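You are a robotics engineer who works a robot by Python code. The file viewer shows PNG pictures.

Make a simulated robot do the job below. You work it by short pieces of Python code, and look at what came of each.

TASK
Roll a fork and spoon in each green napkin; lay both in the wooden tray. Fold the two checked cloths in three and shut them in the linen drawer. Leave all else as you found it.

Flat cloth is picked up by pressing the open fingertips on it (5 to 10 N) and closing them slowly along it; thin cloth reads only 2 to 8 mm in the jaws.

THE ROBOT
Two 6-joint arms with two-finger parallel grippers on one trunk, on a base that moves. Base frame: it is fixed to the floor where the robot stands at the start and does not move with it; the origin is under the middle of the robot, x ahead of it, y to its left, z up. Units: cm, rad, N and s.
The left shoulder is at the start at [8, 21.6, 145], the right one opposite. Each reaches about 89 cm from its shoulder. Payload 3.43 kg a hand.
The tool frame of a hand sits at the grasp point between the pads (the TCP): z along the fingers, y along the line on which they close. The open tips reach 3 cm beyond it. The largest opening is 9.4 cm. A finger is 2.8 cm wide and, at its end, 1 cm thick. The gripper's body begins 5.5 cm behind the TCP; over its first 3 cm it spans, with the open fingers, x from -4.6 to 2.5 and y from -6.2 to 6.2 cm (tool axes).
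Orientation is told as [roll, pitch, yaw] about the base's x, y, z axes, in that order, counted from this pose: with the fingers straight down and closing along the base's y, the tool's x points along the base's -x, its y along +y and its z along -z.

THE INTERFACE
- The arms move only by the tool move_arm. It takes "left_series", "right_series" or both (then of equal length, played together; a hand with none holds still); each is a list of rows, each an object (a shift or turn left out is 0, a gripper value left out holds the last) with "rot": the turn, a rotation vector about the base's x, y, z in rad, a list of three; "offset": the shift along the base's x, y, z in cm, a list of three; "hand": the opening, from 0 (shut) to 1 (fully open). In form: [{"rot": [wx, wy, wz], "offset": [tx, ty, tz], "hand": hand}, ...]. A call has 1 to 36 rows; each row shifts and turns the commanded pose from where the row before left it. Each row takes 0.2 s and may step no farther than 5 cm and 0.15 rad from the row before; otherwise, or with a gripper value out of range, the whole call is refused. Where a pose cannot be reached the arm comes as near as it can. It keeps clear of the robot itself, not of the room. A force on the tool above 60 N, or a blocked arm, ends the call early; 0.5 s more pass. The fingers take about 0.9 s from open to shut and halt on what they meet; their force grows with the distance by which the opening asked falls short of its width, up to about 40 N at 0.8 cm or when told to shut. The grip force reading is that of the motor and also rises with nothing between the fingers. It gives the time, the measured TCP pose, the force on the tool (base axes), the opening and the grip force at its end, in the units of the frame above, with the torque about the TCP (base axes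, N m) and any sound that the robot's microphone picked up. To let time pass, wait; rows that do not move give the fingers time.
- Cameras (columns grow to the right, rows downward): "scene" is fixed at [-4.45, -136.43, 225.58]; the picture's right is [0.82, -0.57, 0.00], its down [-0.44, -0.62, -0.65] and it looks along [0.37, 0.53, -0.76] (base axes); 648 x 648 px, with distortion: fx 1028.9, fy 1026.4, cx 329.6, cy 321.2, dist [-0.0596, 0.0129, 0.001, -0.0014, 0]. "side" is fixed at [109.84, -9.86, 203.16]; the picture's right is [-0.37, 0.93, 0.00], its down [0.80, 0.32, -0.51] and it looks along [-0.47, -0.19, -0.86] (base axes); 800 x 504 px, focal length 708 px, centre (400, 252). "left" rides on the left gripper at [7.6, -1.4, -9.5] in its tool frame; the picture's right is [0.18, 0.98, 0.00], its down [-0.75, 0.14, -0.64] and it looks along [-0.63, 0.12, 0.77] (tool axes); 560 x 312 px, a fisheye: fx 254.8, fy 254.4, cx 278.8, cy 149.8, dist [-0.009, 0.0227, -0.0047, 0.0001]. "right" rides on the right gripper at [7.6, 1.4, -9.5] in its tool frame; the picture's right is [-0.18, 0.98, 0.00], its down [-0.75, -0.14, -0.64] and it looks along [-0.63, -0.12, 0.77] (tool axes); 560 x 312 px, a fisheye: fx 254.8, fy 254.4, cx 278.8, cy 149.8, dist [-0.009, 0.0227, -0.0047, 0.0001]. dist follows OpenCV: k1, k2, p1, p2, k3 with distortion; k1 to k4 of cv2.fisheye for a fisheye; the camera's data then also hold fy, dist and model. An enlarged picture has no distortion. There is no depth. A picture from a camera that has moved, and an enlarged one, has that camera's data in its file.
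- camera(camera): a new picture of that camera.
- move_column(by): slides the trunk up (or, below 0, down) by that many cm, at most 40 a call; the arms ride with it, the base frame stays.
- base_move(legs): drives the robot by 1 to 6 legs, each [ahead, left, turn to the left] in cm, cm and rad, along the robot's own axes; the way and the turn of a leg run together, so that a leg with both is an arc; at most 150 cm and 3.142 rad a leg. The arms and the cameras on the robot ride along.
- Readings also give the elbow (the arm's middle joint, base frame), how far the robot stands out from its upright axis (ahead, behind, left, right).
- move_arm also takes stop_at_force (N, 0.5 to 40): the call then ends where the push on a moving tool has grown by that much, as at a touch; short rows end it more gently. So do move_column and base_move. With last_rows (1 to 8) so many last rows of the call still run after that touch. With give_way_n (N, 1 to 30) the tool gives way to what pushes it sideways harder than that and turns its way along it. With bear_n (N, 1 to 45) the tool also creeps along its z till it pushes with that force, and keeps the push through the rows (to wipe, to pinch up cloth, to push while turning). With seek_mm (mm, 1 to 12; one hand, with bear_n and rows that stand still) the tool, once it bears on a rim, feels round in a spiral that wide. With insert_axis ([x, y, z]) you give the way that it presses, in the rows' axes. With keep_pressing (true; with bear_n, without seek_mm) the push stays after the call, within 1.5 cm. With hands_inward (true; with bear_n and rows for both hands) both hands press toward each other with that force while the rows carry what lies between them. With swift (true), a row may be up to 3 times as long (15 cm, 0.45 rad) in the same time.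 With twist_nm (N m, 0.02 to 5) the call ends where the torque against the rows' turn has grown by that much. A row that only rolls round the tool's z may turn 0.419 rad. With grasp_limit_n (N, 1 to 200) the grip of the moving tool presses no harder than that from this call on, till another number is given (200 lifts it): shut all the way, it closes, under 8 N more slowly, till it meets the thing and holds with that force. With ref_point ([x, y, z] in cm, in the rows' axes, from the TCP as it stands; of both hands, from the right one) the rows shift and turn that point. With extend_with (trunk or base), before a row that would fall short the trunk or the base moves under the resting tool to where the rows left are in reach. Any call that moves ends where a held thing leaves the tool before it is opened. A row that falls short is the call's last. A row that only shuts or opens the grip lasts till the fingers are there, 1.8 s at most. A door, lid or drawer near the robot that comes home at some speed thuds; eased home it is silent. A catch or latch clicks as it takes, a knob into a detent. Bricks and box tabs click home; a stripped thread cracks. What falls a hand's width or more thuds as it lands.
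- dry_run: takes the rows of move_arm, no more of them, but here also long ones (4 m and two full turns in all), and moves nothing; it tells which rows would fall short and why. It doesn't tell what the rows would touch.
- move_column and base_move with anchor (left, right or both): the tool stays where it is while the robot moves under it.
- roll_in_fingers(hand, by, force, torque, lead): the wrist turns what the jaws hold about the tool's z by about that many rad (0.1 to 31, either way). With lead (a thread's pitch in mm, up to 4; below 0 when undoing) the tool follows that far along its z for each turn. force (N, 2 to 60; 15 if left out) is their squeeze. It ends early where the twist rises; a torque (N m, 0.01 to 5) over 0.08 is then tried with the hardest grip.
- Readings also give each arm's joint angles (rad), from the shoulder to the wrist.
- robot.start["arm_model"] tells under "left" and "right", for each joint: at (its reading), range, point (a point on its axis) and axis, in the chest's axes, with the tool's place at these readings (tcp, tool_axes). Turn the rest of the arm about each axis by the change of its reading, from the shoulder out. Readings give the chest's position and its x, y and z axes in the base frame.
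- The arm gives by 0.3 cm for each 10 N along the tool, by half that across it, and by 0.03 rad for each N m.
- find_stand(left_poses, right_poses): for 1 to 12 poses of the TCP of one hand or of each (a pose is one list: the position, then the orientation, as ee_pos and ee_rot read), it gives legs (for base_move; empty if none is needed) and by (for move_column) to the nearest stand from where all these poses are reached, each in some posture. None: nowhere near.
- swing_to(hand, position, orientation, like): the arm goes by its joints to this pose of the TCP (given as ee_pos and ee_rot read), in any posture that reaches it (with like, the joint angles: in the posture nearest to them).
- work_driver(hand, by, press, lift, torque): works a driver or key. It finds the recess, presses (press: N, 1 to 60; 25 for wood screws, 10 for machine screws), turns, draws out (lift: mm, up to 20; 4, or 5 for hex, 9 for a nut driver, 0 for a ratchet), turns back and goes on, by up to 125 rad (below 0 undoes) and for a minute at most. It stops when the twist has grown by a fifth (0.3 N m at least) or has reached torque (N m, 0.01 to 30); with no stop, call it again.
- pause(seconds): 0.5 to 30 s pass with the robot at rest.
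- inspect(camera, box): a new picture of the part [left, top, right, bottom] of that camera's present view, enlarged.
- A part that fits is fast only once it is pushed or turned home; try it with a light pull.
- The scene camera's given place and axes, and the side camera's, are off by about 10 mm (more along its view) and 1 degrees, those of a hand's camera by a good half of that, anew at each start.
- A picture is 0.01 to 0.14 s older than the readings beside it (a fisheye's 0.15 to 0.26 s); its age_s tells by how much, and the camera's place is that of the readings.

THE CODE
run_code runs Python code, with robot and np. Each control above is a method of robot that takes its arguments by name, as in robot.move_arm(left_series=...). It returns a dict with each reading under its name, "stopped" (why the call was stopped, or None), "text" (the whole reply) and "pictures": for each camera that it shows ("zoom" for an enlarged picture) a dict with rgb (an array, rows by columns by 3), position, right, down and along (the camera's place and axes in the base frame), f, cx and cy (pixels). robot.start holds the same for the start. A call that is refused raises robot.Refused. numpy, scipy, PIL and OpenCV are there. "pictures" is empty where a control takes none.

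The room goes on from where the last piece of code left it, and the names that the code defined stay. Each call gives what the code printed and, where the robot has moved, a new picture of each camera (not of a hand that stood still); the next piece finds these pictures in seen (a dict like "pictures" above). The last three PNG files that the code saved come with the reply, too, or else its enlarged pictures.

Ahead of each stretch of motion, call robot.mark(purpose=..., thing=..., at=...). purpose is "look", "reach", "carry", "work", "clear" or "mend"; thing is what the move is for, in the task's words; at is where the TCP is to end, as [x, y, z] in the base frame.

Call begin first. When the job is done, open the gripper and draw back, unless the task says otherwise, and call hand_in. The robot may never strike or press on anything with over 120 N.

Request:
begin()

```text
The code runs in /workdir/runs/start0.
t: 0.0
left_ee_pos: [45.67, -6.19, 101.89]
left_ee_rot: [0.0, 0.0, 0.0]
left_force: [0.0, 0.0, 0.0]
left_torque: [0.0, 0.0, 0.0]
left_finger_gap: 9.41
left_finger_force: 0.0
left_joint angles: [-0.635, 0.365, 0.0, 1.639, 0.0, -2.004, 0.635]
left_elbow: [21.2, 11.81, 112.4]
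right_ee_pos: [30.01, -39.51, 96.66]
right_ee_rot: [0.0, 0.0, 0.0]
right_force: [0.0, 0.0, 0.0]
right_torque: [0.0, 0.0, 0.0]
right_finger_gap: 9.41
right_finger_force: 0.0
right_joint angles: [0.684, -0.169, 0.0, 2.126, 0.0, -1.958, -0.684]
right_elbow: [6.1, -20.0, 108.6]
trunk travel left (down, up): [-78.1, 5.9]
robot x, y, heading: [-0.1, -0.04, -0.0]
stands out: [51.0, 33.0, 31.0, 46.0]
chest position: [0.02, -0.01, 144.95]
chest axes: [[1.0, 0.0, -0.0002], [0.0, 1.0, 0.0001], [0.0002, -0.0001, 1.0]]
at 0 s; pictures: scene, right, left, side
```

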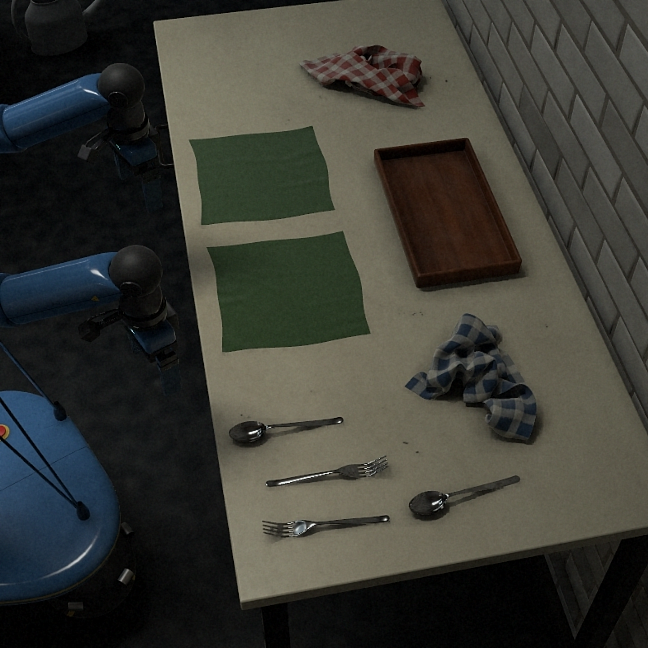

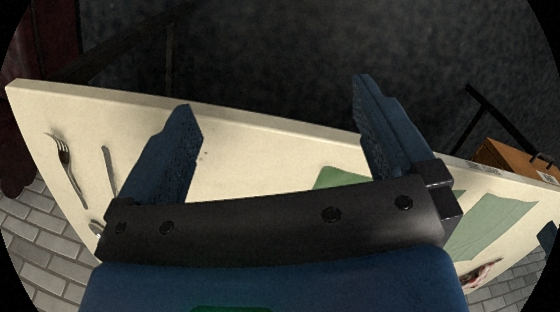

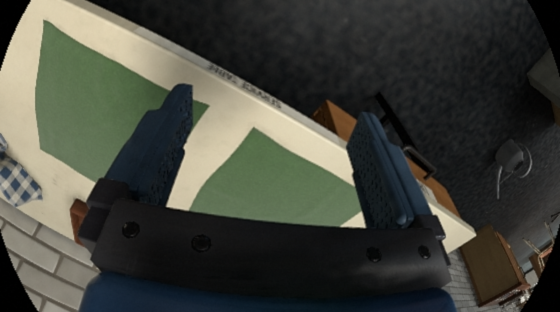

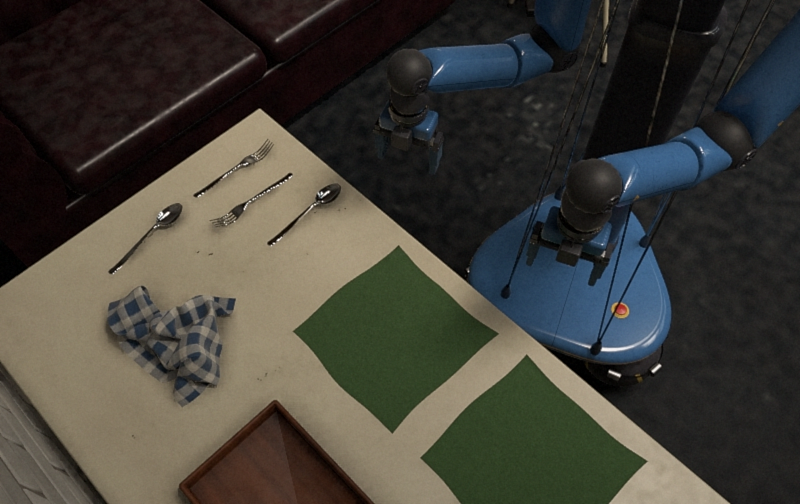

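```python
import json, time
s=robot.start
for k,v in s.items():
    if k=='pictures':
        for c,p in v.items():
            print(c,{kk:(vv if kk!='rgb' else vv.shape) for kk,vv in p.items()})
    else: print(k,v)
print([m for m in dir(robot) if not m.startswith('_')])
```

```text
stopped None
text t: 0.0
left_ee_pos: [45.67, -6.19, 101.89]
left_ee_rot: [0.0, 0.0, 0.0]
left_force: [0.0, 0.0, 0.0]
left_torque: [0.0, 0.0, 0.0]
left_finger_gap: 9.41
left_finger_force: 0.0
left_joint angles: [-0.635, 0.365, 0.0, 1.639, 0.0, -2.004, 0.635]
left_elbow: [21.2, 11.81, 112.4]
right_ee_pos: [30.01, -39.51, 96.66]
right_ee_rot: [0.0, 0.0, 0.0]
right_force: [0.0, 0.0, 0.0]
right_torque: [0.0, 0.0, 0.0]
right_finger_gap: 9.41
right_finger_force: 0.0
right_joint angles: [0.684, -0.169, 0.0, 2.126, 0.0, -1.958, -0.684]
right_elbow: [6.1, -20.0, 108.6]
trunk travel left (down, up): [-78.1, 5.9]
robot x, y, heading: [-0.1, -0.04, -0.0]
stands out: [51.0, 33.0, 31.0, 46.0]
chest position: [0.02, -0.01, 144.95]
chest axes: [[1.0, 0.0, -0.0002], [0.0, 1.0, 0.0001], [0.0002, -0.0001, 1.0]]
t 0.0
left_ee_pos [45.67, -6.19, 101.89]
left_ee_rot [0.0, 0.0, 0.0]
left_force [0.0, 0.0, 0.0]
left_torque [0.0, 0.0, 0.0]
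left_finger_gap 9.41
left_finger_force 0.0
left_joint angles [-0.635, 0.365, 0.0, 1.639, 0.0, -2.004, 0.635]
left_elbow [21.2, 11.81, 112.4]
right_ee_pos [30.01, -39.51, 96.66]
right_ee_rot [0.0, 0.0, 0.0]
right_force [0.0, 0.0, 0.0]
right_torque [0.0, 0.0, 0.0]
right_finger_gap 9.41
right_finger_force 0.0
right_joint angles [0.684, -0.169, 0.0, 2.126, 0.0, -1.958, -0.684]
right_elbow [6.1, -20.0, 108.6]
trunk travel left (down, up) [-78.1, 5.9]
robot x, y, heading [-0.1, -0.04, -0.0]
stands out [51.0, 33.0, 31.0, 46.0]
chest position [0.02, -0.01, 144.95]
chest axes [[1.0, 0.0, -0.0002], [0.0, 1.0, 0.0001], [0.0002, -0.0001, 1.0]]
scene {'position': array([  -4.45, -136.43,  225.58]), 'right': array([ 0.8196, -0.5729,  0.    ]), 'down': array([-0.4358, -0.6235, -0.6491]), 'along': array([ 0.3719,  0.532 , -0.7607]), 'f': 1028.9, 'cx': 329.6, 'cy': 321.2, 'fy': 1026.4, 'dist': array([-0.0596,  0.0129,  0.001 , -0.0014,  0.    ]), 'model': 'radial', 'age_s': 0.092, 'rgb': (648, 648, 3)}
right {'position': array([ 22.42, -38.13, 106.2 ]), 'right': array([ 1.843e-01,  9.829e-01, -5.000e-04]), 'down': array([ 0.7528, -0.1408,  0.643 ]), 'along': array([ 0.6319, -0.1189, -0.7659]), 'f': 254.8, 'cx': 278.8, 'cy': 149.8, 'fy': 254.4, 'dist': array([-0.009 ,  0.0227, -0.0047,  0.0001]), 'model': 'fisheye', 'age_s': 0.157, 'rgb': (312, 560, 3)}
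left {'position': array([ 38.  ,  -7.62, 111.43]), 'right': array([-1.834e-01,  9.831e-01, -5.000e-04]), 'down': array([0.7534, 0.1408, 0.6423]), 'along': array([ 0.6314,  0.1173, -0.7665]), 'f': 254.8, 'cx': 278.8, 'cy': 149.8, 'fy': 254.4, 'dist': array([-0.009 ,  0.0227, -0.0047,  0.0001]), 'model': 'fisheye', 'age_s': 0.213, 'rgb': (312, 560, 3)}
side {'position': array([109.84,  -9.86, 203.16]), 'right': array([-0.3661,  0.9306,  0.    ]), 'down': array([ 0.8015,  0.3154, -0.5081]), 'along': array([-0.4728, -0.186 , -0.8613]), 'f': 707.5, 'cx': 400.0, 'cy': 252.0, 'age_s': 0.103, 'rgb': (504, 800, 3)}
arm_model {'left': {'at': [-0.63495, 0.36512, 0.0, 1.63904, 0.0, -2.00399, 0.63513], 'range': [[-1.8675, 1.8675], [-1.15192, 2.16421], [0.0, 0.0], [0.03491, 2.56563], [-2.86234, 2.86234], [-2.00713, 2.00713], [-3.00197, 3.00197]], 'point': [[7.97, 21.58, 10.21], [7.98, 21.58, 0.02], [11.1, 19.27, -10.14], [21.18, 11.85, -32.51], [29.86, 5.46, -31.6], [45.64, -6.17, -22.53], [45.64, -6.17, -29.53]], 'axis': [[-0.0002, 0.0001, 1.0], [-0.5931, -0.8051, 0.0], [0.0, 0.0, 0.0], [-0.5931, -0.8051, 0.0], [-0.7306, 0.5383, -0.4201], [-0.5931, -0.8051, 0.0], [-0.0003, 0.0002, 1.0]], 'slides': [False, False, False, False, False, False, False], 'tcp': [45.64, -6.17, -43.03], 'tool_axes': [[-1.0, -0.0001, -0.0003], [-0.0001, 1.0, -0.0002], [0.0003, -0.0002, -1.0]]}, 'right': {'at': [0.68399, -0.16842, 0.0, 2.12668, 0.0, -1.95756, -0.68469], 'range': [[-1.8675, 1.8675], [-1.15192, 2.16421], [0.0, 0.0], [0.03491, 2.56563], [-2.86234, 2.86234], [-2.00713, 2.00713], [-3.00197, 3.00197]], 'point': [[7.97, -21.55, 10.21], [7.98, -21.55, 0.02], [6.57, -20.4, -10.7], [6.1, -20.02, -36.33], [14.48, -26.85, -35.91], [29.97, -39.48, -27.75], [29.97, -39.49, -34.75]], 'axis': [[0.0002, -0.0001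, -1.0], [-0.632, -0.775, 0.0], [0.0, 0.0, 0.0], [-0.632, -0.775, 0.0], [0.7175, -0.5851, 0.3779], [-0.632, -0.775, 0.0], [0.0006, -0.0005, -1.0]], 'slides': [False, False, False, False, False, False, False], 'tcp': [29.98, -39.49, -48.25], 'tool_axes': [[-1.0, -0.0006, -0.0006], [-0.0006, 1.0, -0.0005], [0.0006, -0.0005, -1.0]]}}
['Refused', 'start']
at 0 s; pictures: none, as the robot has not moved
```

```python
import cv2
from PIL import Image
def save(img,name,gain=1.0,scale=1):
    a=np.clip(img.astype(float)*gain,0,255).astype(np.uint8)
    if scale!=1: a=cv2.resize(a,None,fx=scale,fy=scale,interpolation=cv2.INTER_CUBIC)
    Image.fromarray(a).save(name)
def ray(p,u,v):
    pts=np.array([[[u,v]]],float)
    f=p['f']; fy=p.get('fy',f)
    K=np.array([[f,0,p['cx']],[0,fy,p['cy']],[0,0,1]])
    if p.get('model')=='fisheye':
        q=cv2.fisheye.undistortPoints(pts,K,np.array(p['dist'],float))[0,0]
    elif p.get('dist') is not None:
        q=cv2.undistortPoints(pts,K,np.array(p['dist'],float))[0,0]
    else:
        q=np.array([(u-p['cx'])/f,(v-p['cy'])/fy])
    d=np.array(p['right'])*q[0]+np.array(p['down'])*q[1]+np.array(p['along'])
    return np.array(p['position'],float),d/np.linalg.norm(d)
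def onz(p,u,v,z):
    o,d=ray(p,u,v); return o+d*(z-o[2])/d[2]
def proj(p,X):
    X=np.atleast_2d(np.array(X,float))-np.array(p['position'])
    c=np.stack([X@np.array(p['right']),X@np.array(p['down']),X@np.array(p['along'])],1)
    f=p['f']; fy=p.get('fy',f)
    K=np.array([[f,0,p['cx']],[0,fy,p['cy']],[0,0,1]])
    if p.get('model')=='fisheye':
        r=np.hypot(c[:,0],c[:,1]); th=np.arctan2(r,c[:,2]); k=p['dist']
        td=th*(1+k[0]*th**2+k[1]*th**4+k[2]*th**6+k[3]*th**8)
        s=td/np.maximum(r,1e-9)
        return np.stack([f*c[:,0]*s+p['cx'],fy*c[:,1]*s+p['cy']],1)
    d=np.array(p['dist'],float) if p.get('dist') is not None else np.zeros(5)
    return cv2.projectPoints(c.reshape(-1,1,3),np.zeros(3),np.zeros(3),K,d)[0][:,0]
def tri(lst):
    A=np.zeros((3,3));b=np.zeros(3);R=[]
    for p,u,v in lst:
        o,d=ray(p,u,v);M=np.eye(3)-np.outer(d,d);A+=M;b+=M@o;R.append((o,d))
    X=np.linalg.solve(A,b)
    return X,[round(float(np.linalg.norm(np.cross(X-o,d))),2) for o,d in R]
P0=robot.start['pictures']
save(P0['scene']['rgb'],'scene.png',1.6,2)
save(P0['side']['rgb'],'side.png',1.5,2)
r=robot.inspect(camera='left',box=[290,70,490,250])
z=r['pictures']['zoom'];print(z['rgb'].shape,{k:v for k,v in z.items() if k!='rgb'})
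save(z['rgb'],'z.png',1.5)
```

```text
(560, 560, 3) {'position': array([ 38.  ,  -7.62, 111.43]), 'right': array([-1.834e-01,  9.831e-01, -5.000e-04]), 'down': array([0.7534, 0.1408, 0.6423]), 'along': array([ 0.6314,  0.1173, -0.7665]), 'f': 498.0, 'cx': -22.2, 'cy': 248.6, 'age_s': 0.213}
at 0 s; pictures: scene.png, side.png, z.png
```

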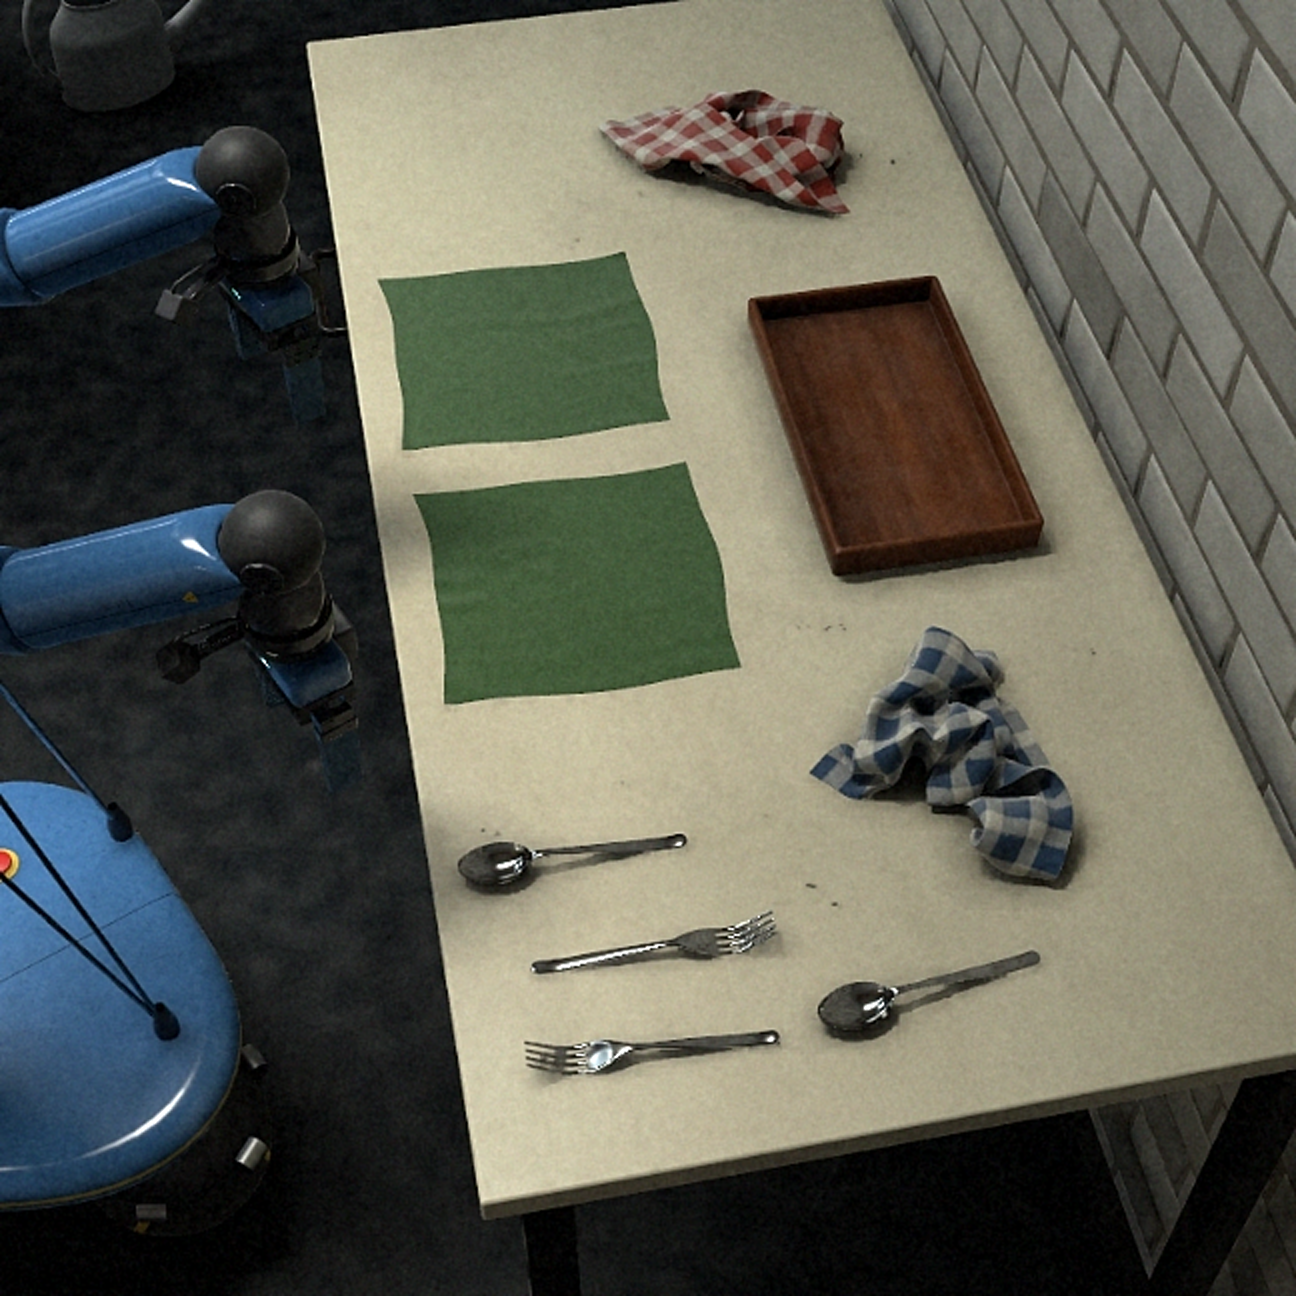

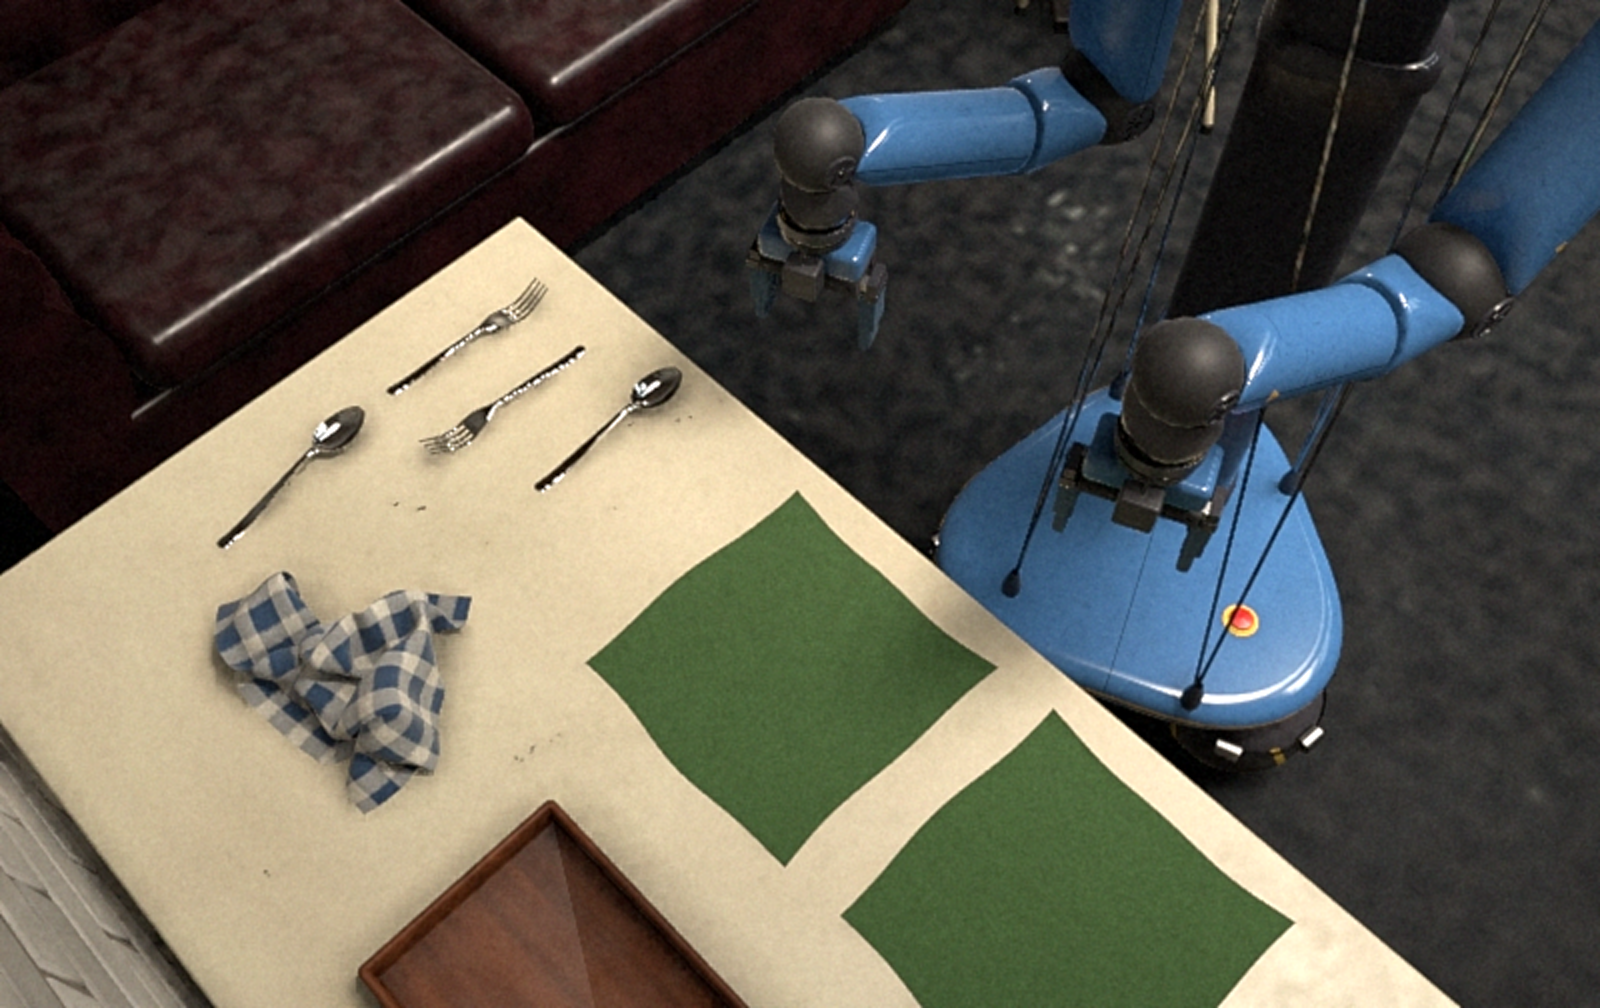

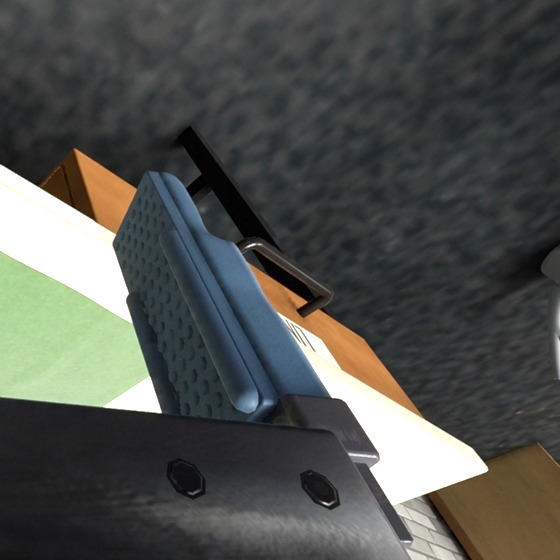

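```python
def zoom(cam,box,name=None,gain=1.0):
    z=robot.inspect(camera=cam,box=[int(b) for b in box])['pictures']['zoom']
    if name: save(z['rgb'],name,gain)
    return z
z=zoom('left',[195,45,295,125],'z1.png',1.1)
z=zoom('right',[440,70,560,200],'z2.png',1.1)
z=zoom('left',[380,110,470,210],'z3.png',1.0)
S,D=P0['scene'],P0['side']
prs={'tablecorner':((482,1203),(521,217)),'n1a':((445,703),(798,491)),'n1b':((741,666),(586,662)),'n1c':((687,462),(786,866)),'n1d':((414,495),(997,667)),
'n2a':((404,450),(1054,709)),'n2b':((670,419),(841,915)),'n2d':((379,279),(1295,923)),'tray1':((835,549),(552,801)),'tray2':((1042,521),(360,972)),'blue':((809,772),(471,597))}
for k,(a,b) in prs.items():
    print(k,*tri([(S,a[0]/2-.25,a[1]/2-.25),(D,b[0]/2-.25,b[1]/2-.25)]))
```

```text
tablecorner [ 22.83450072 -76.11776994  86.77399257] [0.62, 0.62]
n1a [ 44.43982253 -35.26535962  87.34046857] [0.61, 0.61]
n1b [ 67.93593442 -46.3488877   87.21201209] [0.6, 0.6]
n1c [ 78.60961196 -22.97701961  87.38920153] [0.47, 0.47]
n1d [ 55.00605451 -12.05087819  87.38392499] [0.6, 0.6]
n2a [57.16975287 -6.28191089 87.52982829] [0.48, 0.48]
n2b [ 80.68576614 -17.29480299  87.48787951] [0.52, 0.52]
n2d [67.88646378 17.0888292  87.69354901] [0.55, 0.55]
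tray1 [ 81.34585451 -42.36990802  90.57223588] [0.68, 0.68]
tray2 [ 99.12573135 -50.16707687  90.40853796] [0.56, 0.56]
blue [ 65.84969256 -58.95930617  87.13211699] [0.69, 0.69]
at 0 s; pictures: z1.png, z2.png, z3.png
```

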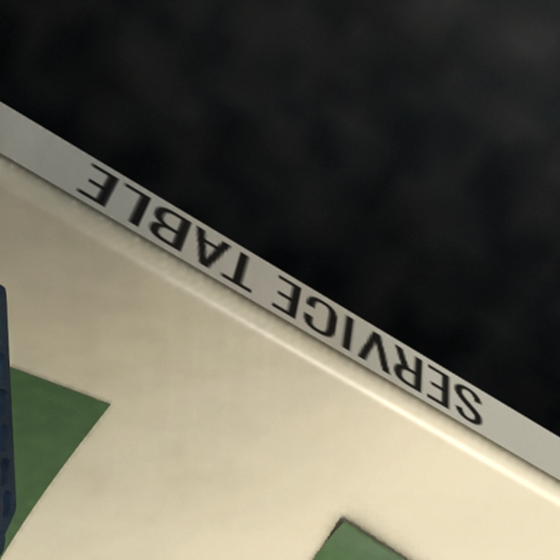

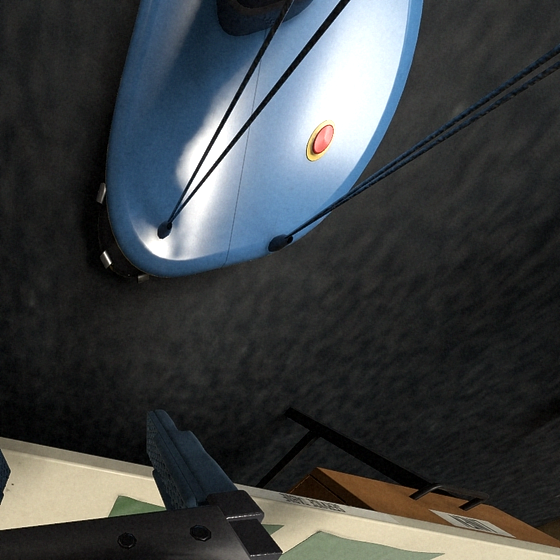

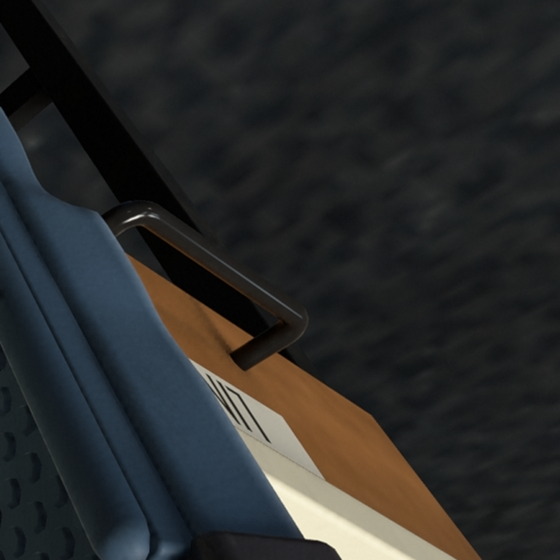

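```python
ZT=87.2
# table front edge from scene
e1=onz(S,482/2,1203/2,ZT); e2=onz(S,307/2,43/2,ZT); e3=onz(S,1290/2,1055/2,ZT)
print(e1,e2,e3,np.degrees(np.arctan2(*(e2-e1)[[1,0]])),np.linalg.norm(e2-e1))
f1=onz(D,521/2,217/2,ZT); f2=onz(D,1490/2,1007/2,ZT); f3=onz(D,0,574/2,ZT)
print(f1,f2,f3,np.degrees(np.arctan2(*(f2-f1)[[1,0]])),np.degrees(np.arctan2(*(f3-f1)[[1,0]])))
TH=np.radians(-24.5)
U=np.array([np.cos(TH),np.sin(TH),0]);V=np.array([-np.sin(TH),np.cos(TH),0]);Z=np.array([0,0,1.])
def W(u,v,z): return U*u+V*v+Z*z
def T(X): X=np.array(X,float); return np.array([X@U,X@V,X[2]])
def ortho(p,u0,u1,v0,v1,z=None,s=10,gain=1.5,grid=10,name=None):
    # picture: up = +u (away from robot), left = +v
    z=ZT if z is None else z
    us=u1-(np.arange(int((u1-u0)*s))+.5)/s; vs=v1-(np.arange(int((v1-v0)*s))+.5)/s
    UU,VV=np.meshgrid(us,vs,indexing='ij')
    X=UU[...,None]*U+VV[...,None]*V+Z*z
    Xf=X.reshape(-1,3)
    q=projf(p,Xf).reshape(len(us),len(vs),2).astype(np.float32)
    im=cv2.remap(p['rgb'],q[...,0],q[...,1],cv2.INTER_CUBIC)
    im=np.clip(im.astype(float)*gain,0,255).astype(np.uint8)
    if grid:
        ov=im.copy()
        for u in np.arange(np.ceil(u0/grid)*grid,u1,grid):
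            y=int(round((u1-u)*s-.5)); cv2.line(ov,(0,y),(im.shape[1],y),(255,255,0),1)
        for v in np.arange(np.ceil(v0/grid)*grid,v1,grid):
            x=int(round((v1-v)*s-.5)); cv2.line(ov,(x,0),(x,im.shape[0]),(255,255,0),1)
        im=cv2.addWeighted(im,.72,ov,.28,0)
        for u in np.arange(np.ceil(u0/grid)*grid,u1,grid):
            cv2.putText(im,'%g'%u,(2,int((u1-u)*s)-2),0,.45,(255,0,255),1)
        for v in np.arange(np.ceil(v0/grid)*grid,v1,grid):
            cv2.putText(im,'%g'%v,(int((v1-v)*s)+2,12),0,.45,(0,255,255),1)
    if name: Image.fromarray(im).save(name)
    return im
def projf(p,X):
    X=np.atleast_2d(np.array(X,float))-np.array(p['position'])
    c=np.stack([X@np.array(p['right']),X@np.array(p['down']),X@np.array(p['along'])],1)
    f=p['f']; fy=p.get('fy',f)
    if p.get('model')=='fisheye':
        r=np.hypot(c[:,0],c[:,1]); th=np.arctan2(r,c[:,2]); k=p['dist']
        td=th*(1+k[0]*th**2+k[1]*th**4+k[2]*th**6+k[3]*th**8)
        s=td/np.maximum(r,1e-9)
        return np.stack([f*c[:,0]*s+p['cx'],fy*c[:,1]*s+p['cy']],1)
    zc=np.where(c[:,2]>1e-3,c[:,2],1e-3)
    x=c[:,0]/zc;y=c[:,1]/zc
    if p.get('dist') is not None:
        k1,k2,p1,p2,k3=p['dist']; r2=x*x+y*y; rad=1+k1*r2+k2*r2*r2+k3*r2**3
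        x,y=x*rad+2*p1*x*y+p2*(r2+2*x*x),y*rad+p1*(r2+2*y*y)+2*p2*x*y
    return np.stack([f*x+p['cx'],fy*y+p['cy']],1)
print(T(e1),T(e2),T(e3))
ortho(S,40,130,-70,100,s=9,name='o1.png');ortho(D,40,130,-70,100,s=9,name='o2.png',gain=1.2);
```

```text
[ 22.33345121 -75.90272913  87.2       ] [82.7302429  61.26676372 87.2       ] [  78.86357412 -100.98891437   87.2       ] 66.23573408852137 149.87742396872738
[ 23.71145226 -76.15020432  87.2       ] [69.06077421 32.42179943 87.2       ] [  80.2536661  -100.97748071   87.2       ] 67.33024715620894 -23.705929854758974
[ 51.79892451 -59.80701256  87.2       ] [49.87440406 90.05805487 87.2       ] [113.6422185  -59.19180959  87.2       ]
at 0 s; pictures: o1.png, o2.png
```

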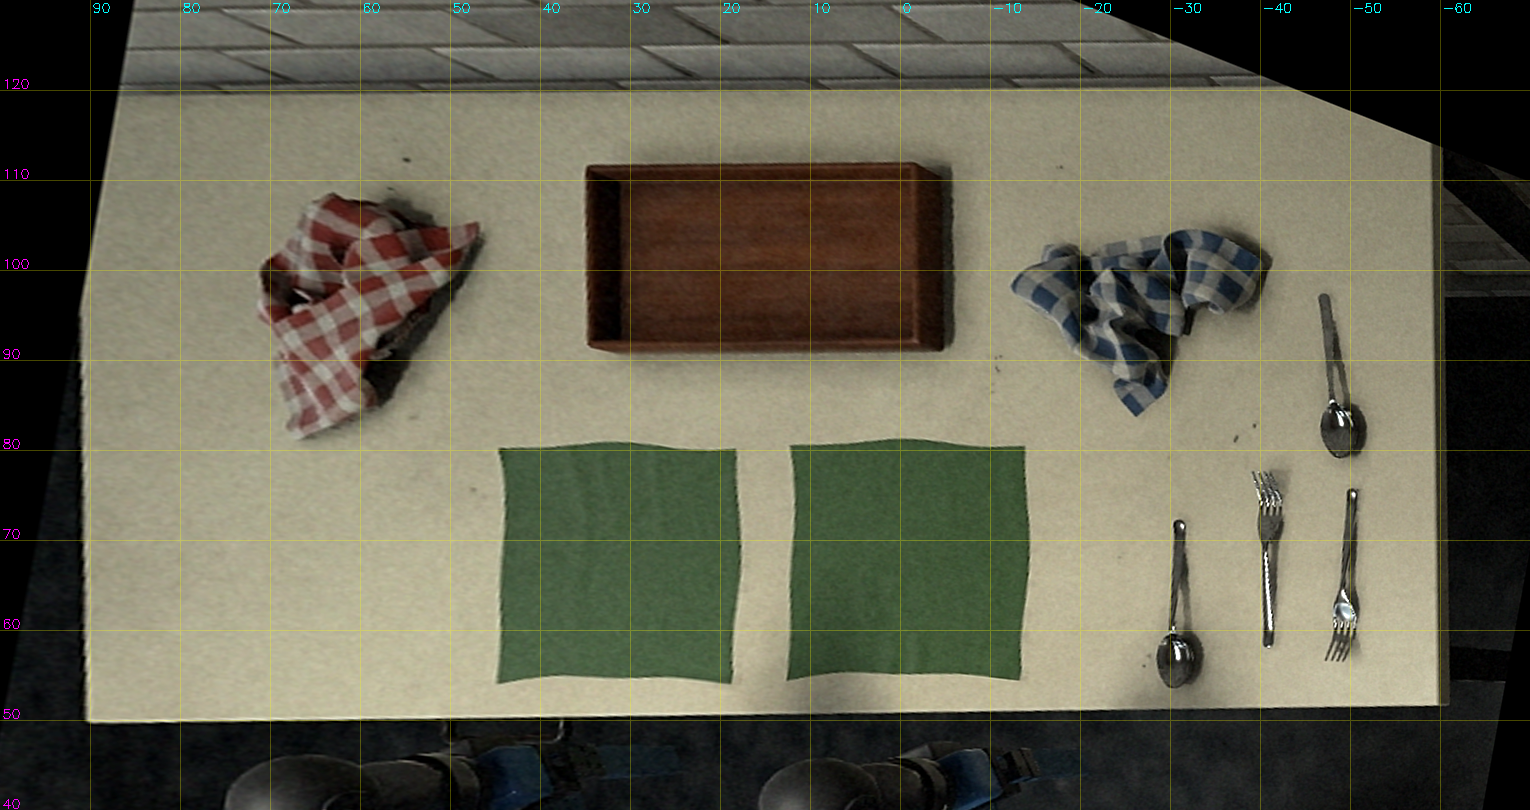

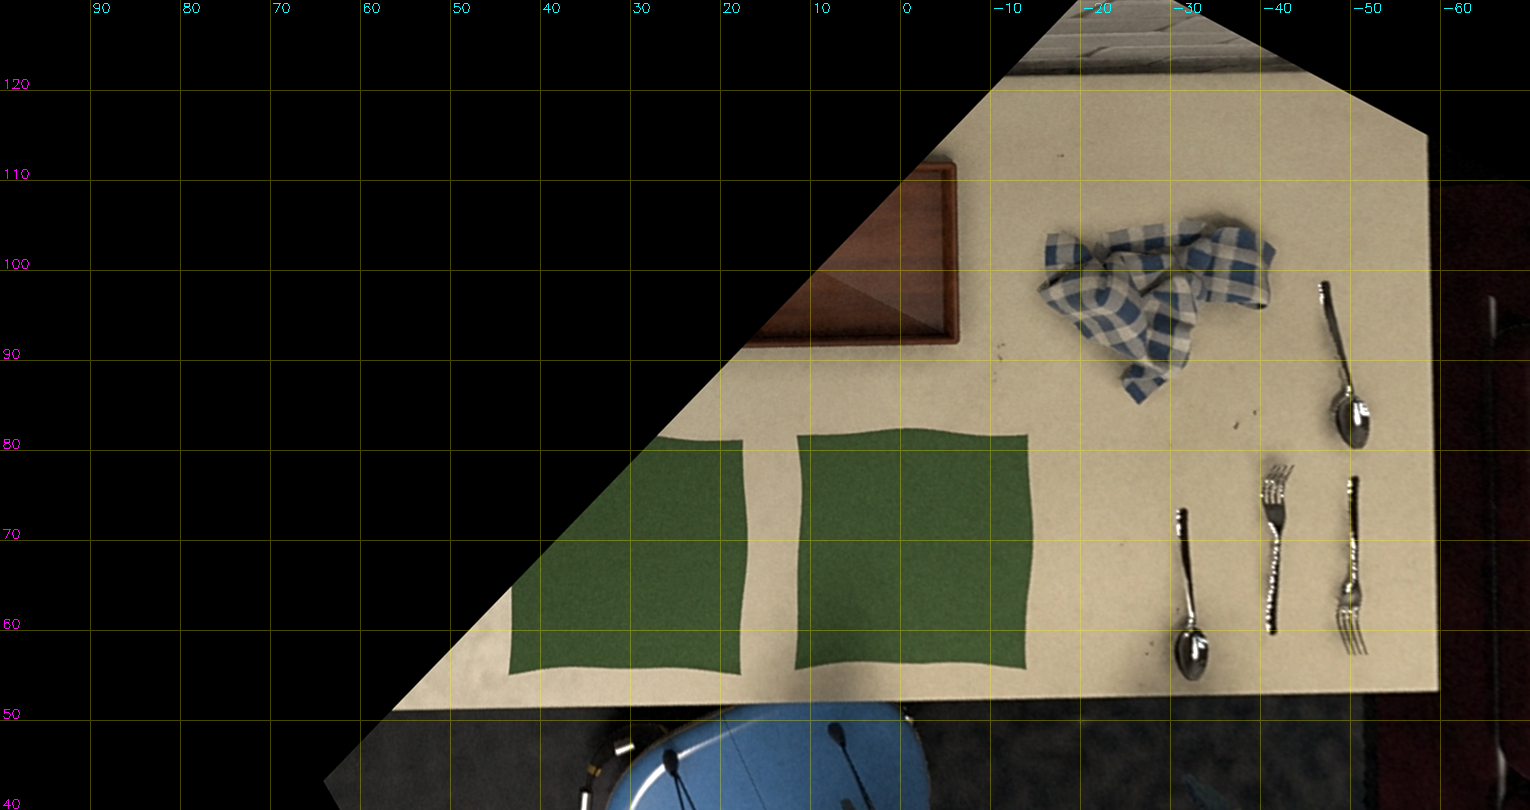

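```python
from scipy.spatial.transform import Rotation as Rot, Slerp
from scipy.optimize import least_squares
TH=np.radians(-23.7)
U=np.array([np.cos(TH),np.sin(TH),0]);V=np.array([-np.sin(TH),np.cos(TH),0])
R0=np.diag([-1.,1,-1])
def rpy2R(a): return Rot.from_euler('xyz',a).as_matrix()@R0
def R2rpy(R): return Rot.from_matrix(R@R0.T).as_euler('xyz')
def rv(v): return Rot.from_rotvec(np.array(v,float)).as_matrix()
def ori(yaw=0,lu=0,lv=0):
    # yaw (deg) about vertical from 'closing along v'; lu: fingers lean to +u (deg); lv: fingers lean to +v
    R=rv(Z*(TH+np.radians(yaw)))@R0
    w=-V*np.radians(lu)+U*np.radians(lv)
    return rv(w)@R
print(T(ori(0,30,0)[:,2]),T(ori(0,0,30)[:,2]))
AM=robot.start['arm_model']
JI=[0,1,3,4,5,6]
def fk(side,q,full=False):
    m=AM[side]; R=np.eye(3); t=np.zeros(3); pts=[]
    for i in range(7):
        ax=np.array(m['axis'][i],float); p=np.array(m['point'][i],float)
        pts.append(R@p+t)
        if np.linalg.norm(ax)<.5: continue
        Ri=rv(ax/np.linalg.norm(ax)*(q[i]-m['at'][i]))
        t=R@(p-Ri@p)+t; R=R@Ri
    P=R@np.array(m['tcp'])+t; Rt=R@np.array(m['tool_axes']).T
    return (P,Rt,pts) if full else (P,Rt)
def ik(side,P,R,chest,q0):
    # chest=(x,y,z,heading)
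    Rc=rv(Z*chest[3]); Pl=Rc.T@(np.array(P)-np.array(chest[:3])); Rl=Rc.T@R
    rg=np.array(AM[side]['range'])[JI]
    def f(x):
        q=np.zeros(7);q[JI]=x; p,r=fk(side,q)
        return np.r_[p-Pl,20*Rot.from_matrix(r@Rl.T).as_rotvec()]
    x0=np.clip(np.array(q0)[JI],rg[:,0]+1e-4,rg[:,1]-1e-4)
    s=least_squares(f,x0,bounds=(rg[:,0],rg[:,1]))
    q=np.zeros(7);q[JI]=s.x
    return q,np.linalg.norm(s.fun)
ST=dict(robot.start)
def upd(r):
    for k,v in r.items():
        if k not in('pictures','text'): ST[k]=v
    return r
def pose(side): return np.array(ST[side+'_ee_pos'],float),rpy2R(ST[side+'_ee_rot'])
for s_ in('left','right'):
    _,_,pts=fk(s_,AM[s_]['at'],True); print(s_,np.linalg.norm(pts[3]-pts[1]),np.linalg.norm(pts[5]-pts[3]))
z1=zoom('side',[95,120,355,290],'z1.png',1.2)
z2=zoom('scene',[215,400,405,560],'z2.png',1.6)
z3=zoom('scene',[290,20,440,130],'z3.png',1.6)
print(z1['rgb'].shape,z2['rgb'].shape)
```

```text
[ 5.00000000e-01 -1.46930651e-17 -8.66025404e-01] [ 3.53750943e-17  5.00000000e-01 -8.66025404e-01]
left 36.42957315149328 31.978311400072393
right 36.43072604272388 31.97006255858752
(504, 800, 3) (648, 648, 3)
at 0 s; pictures: z1.png, z2.png, z3.png
```

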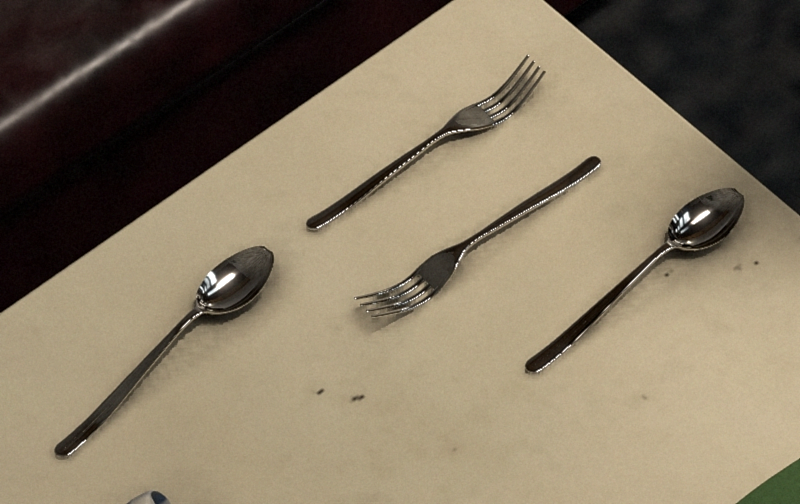

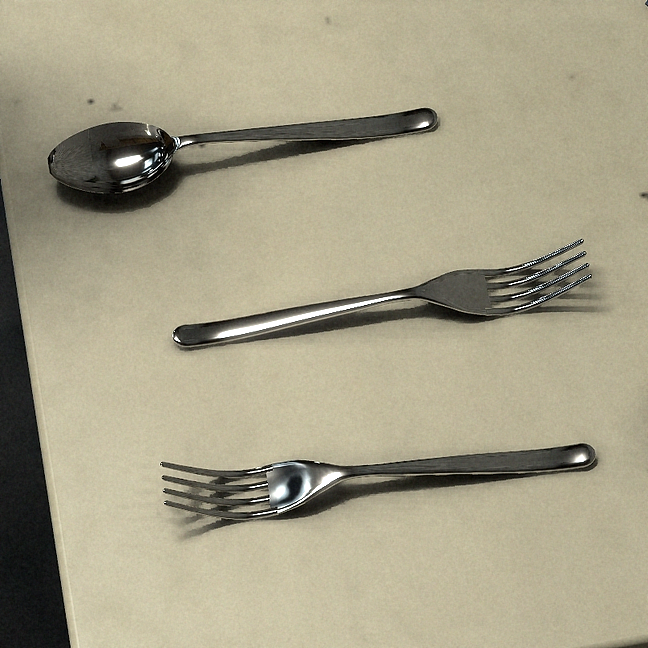

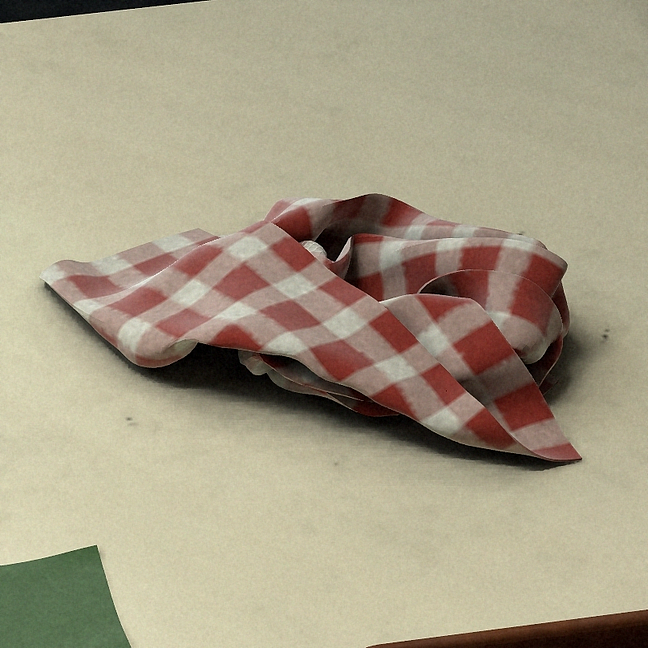

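```python
def greenmask(im):
    a=im.astype(float)+1
    return ((a[...,1]/a[...,0]>1.15)&(a[...,1]/a[...,2]>1.1)).astype(np.uint8)
NC={'n1a':[44.44,-35.27],'n1b':[67.94,-46.35],'n1c':[78.61,-22.98],'n1d':[55.01,-12.05],'n2a':[57.17,-6.28],'n2b':[80.69,-17.29],'n2c':[91.3,6.2],'n2d':[67.89,17.09]}
OBS=[]  # (camname, camdict, pointname, u, v)
def slim(z): return {k:v for k,v in z.items() if k!='rgb'}
def corner_obs(cam,p,name,half=22):
    X=np.r_[NC[name],ZT]; c=np.mean([NC[k] for k in NC if k[:2]==name[:2]],0)
    q=projf(p,X)[0]; H,Wd=p['rgb'].shape[:2]
    if not(half<q[0]<Wd-half and half<q[1]<H-half): return None
    z=zoom(cam,[q[0]-half,q[1]-half,q[0]+half,q[1]+half])
    m=greenmask(cv2.GaussianBlur(z['rgb'],(5,5),0))
    m=cv2.morphologyEx(m,cv2.MORPH_OPEN,np.ones((2,2),np.uint8))
    n,lab=cv2.connectedComponents(m)
    Xi=X+np.r_[(c-X[:2])/np.linalg.norm(c-X[:2])*2.2,0]
    qi=projf(z,Xi)[0].astype(int)
    try: l=lab[qi[1],qi[0]]
    except: return None
    if l==0: return None
    ys,xs=np.nonzero(lab==l); d=projf(z,X)[0]-projf(z,Xi)[0]
    i=np.argmax(xs*d[0]+ys*d[1]); u,v=xs[i],ys[i]
    im=z['rgb'].copy(); cv2.circle(im,(int(u),int(v)),8,(255,0,0),1)
    h=100; pad=cv2.copyMakeBorder(im,h,h,h,h,0); t=pad[v:v+2*h,u:u+2*h].copy(); cv2.putText(t,cam+name,(2,14),0,.5,(255,255,0),1)
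    return (cam,slim(z),name,float(u),float(v)),t
tiles=[];cand=[]
for cam in ('scene','side','left','right'):
    for n in NC:
        o=corner_obs(cam,P0[cam],n,half=26 if cam in('scene','side') else 18)
        if o: cand.append(o[0]);tiles.append(o[1])
def sheet(tiles,name,n=7,gain=1.3):
    tl=list(tiles)
    while len(tl)%n: tl.append(tl[0]*0)
    save(np.vstack([np.hstack(tl[i:i+n]) for i in range(0,len(tl),n)]),name,gain)
sheet(tiles,'t.png')
for c in cand: print(c[0],c[2],T(onz(c[1],c[3],c[4],ZT)).round(2))
```

```text
scene n1a [ 54.32 -14.13  87.2 ]
scene n1b [ 80.27 -15.12  87.2 ]
scene n1c [80.73 10.9  87.2 ]
scene n1d [54.66 11.64 87.2 ]
scene n2a [54.35 17.93 87.2 ]
scene n2b [80.41 17.01 87.2 ]
scene n2c [80.9 43.3 87.2]
scene n2d [54.71 43.83 87.2 ]
side n1a [ 55.43 -14.63  87.2 ]
side n1b [ 81.45 -15.24  87.2 ]
side n1c [81.78 10.45 87.2 ]
side n1d [55.74 11.08 87.2 ]
side n2a [55.27 17.05 87.2 ]
side n2b [81.34 16.44 87.2 ]
side n2d [55.58 42.86 87.2 ]
left n1a [ 53.76 -14.92  87.2 ]
left n2a [53.44 15.42 87.2 ]
at 0 s; pictures: t.png
```

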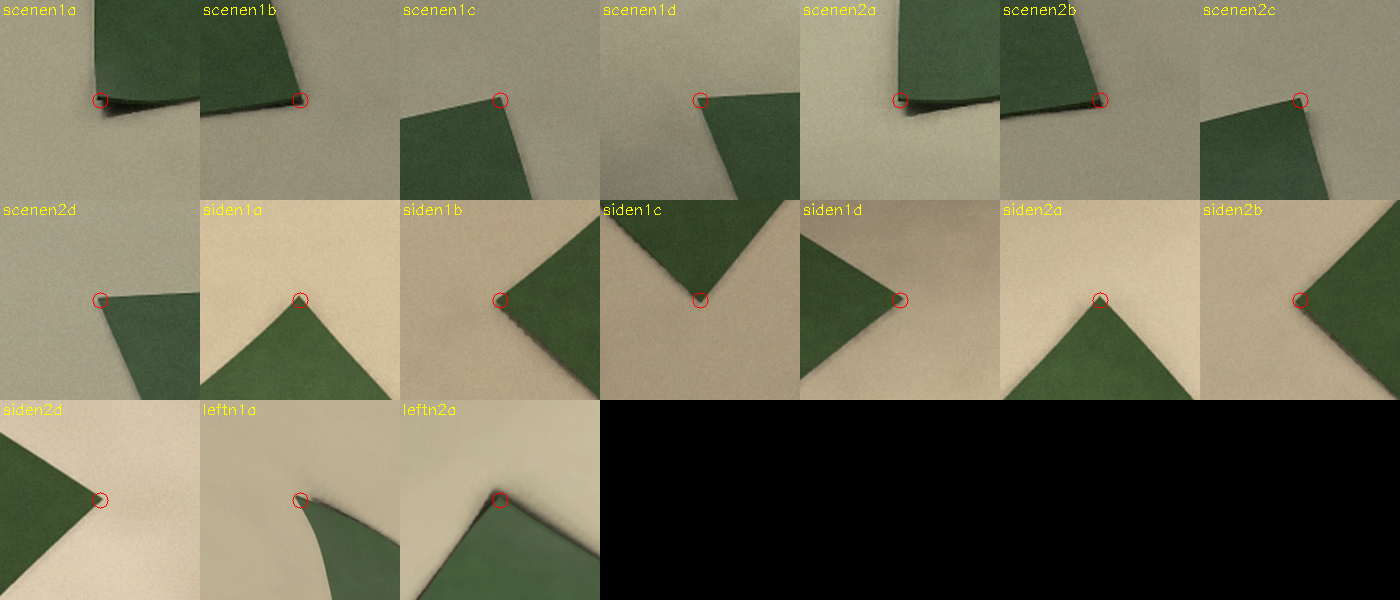

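```python
def tipcorners(side,gap=None):
    P,R=pose(side); g=(ST[side+'_finger_gap'] if gap is None else gap)/2
    return np.array([P+R@np.array([x,y,3.0]) for y in(-g,-g-1,g,g+1) for x in(-1.4,1.4)])
ZF={}
tiles=[]
for cam in('scene','side'):
    for sd in('left','right'):
        q=projf(P0[cam],pose(sd)[0])[0]
        z=zoom(cam,[q[0]-54,q[1]-54,q[0]+54,q[1]+54]);ZF[cam,sd]=z
        im=(255*(z['rgb']/255.)**.55).astype(np.uint8)
        for p_ in projf(z,tipcorners(sd)): cv2.circle(im,(int(p_[0]),int(p_[1])),2,(255,0,0),-1)
        print(im.shape); tiles.append(im)
save(np.hstack(tiles[:2]),'a.png');save(np.hstack(tiles[2:]),'b.png')
save(np.vstack([cv2.resize(P0[c]['rgb'],None,fx=2.5,fy=2.5,interpolation=cv2.INTER_CUBIC) for c in('left','right')]),'c.png',1.2)
```

```text
(648, 648, 3)
(648, 648, 3)
(504, 800, 3)
(504, 800, 3)
at 0 s; pictures: a.png, b.png, c.png
```

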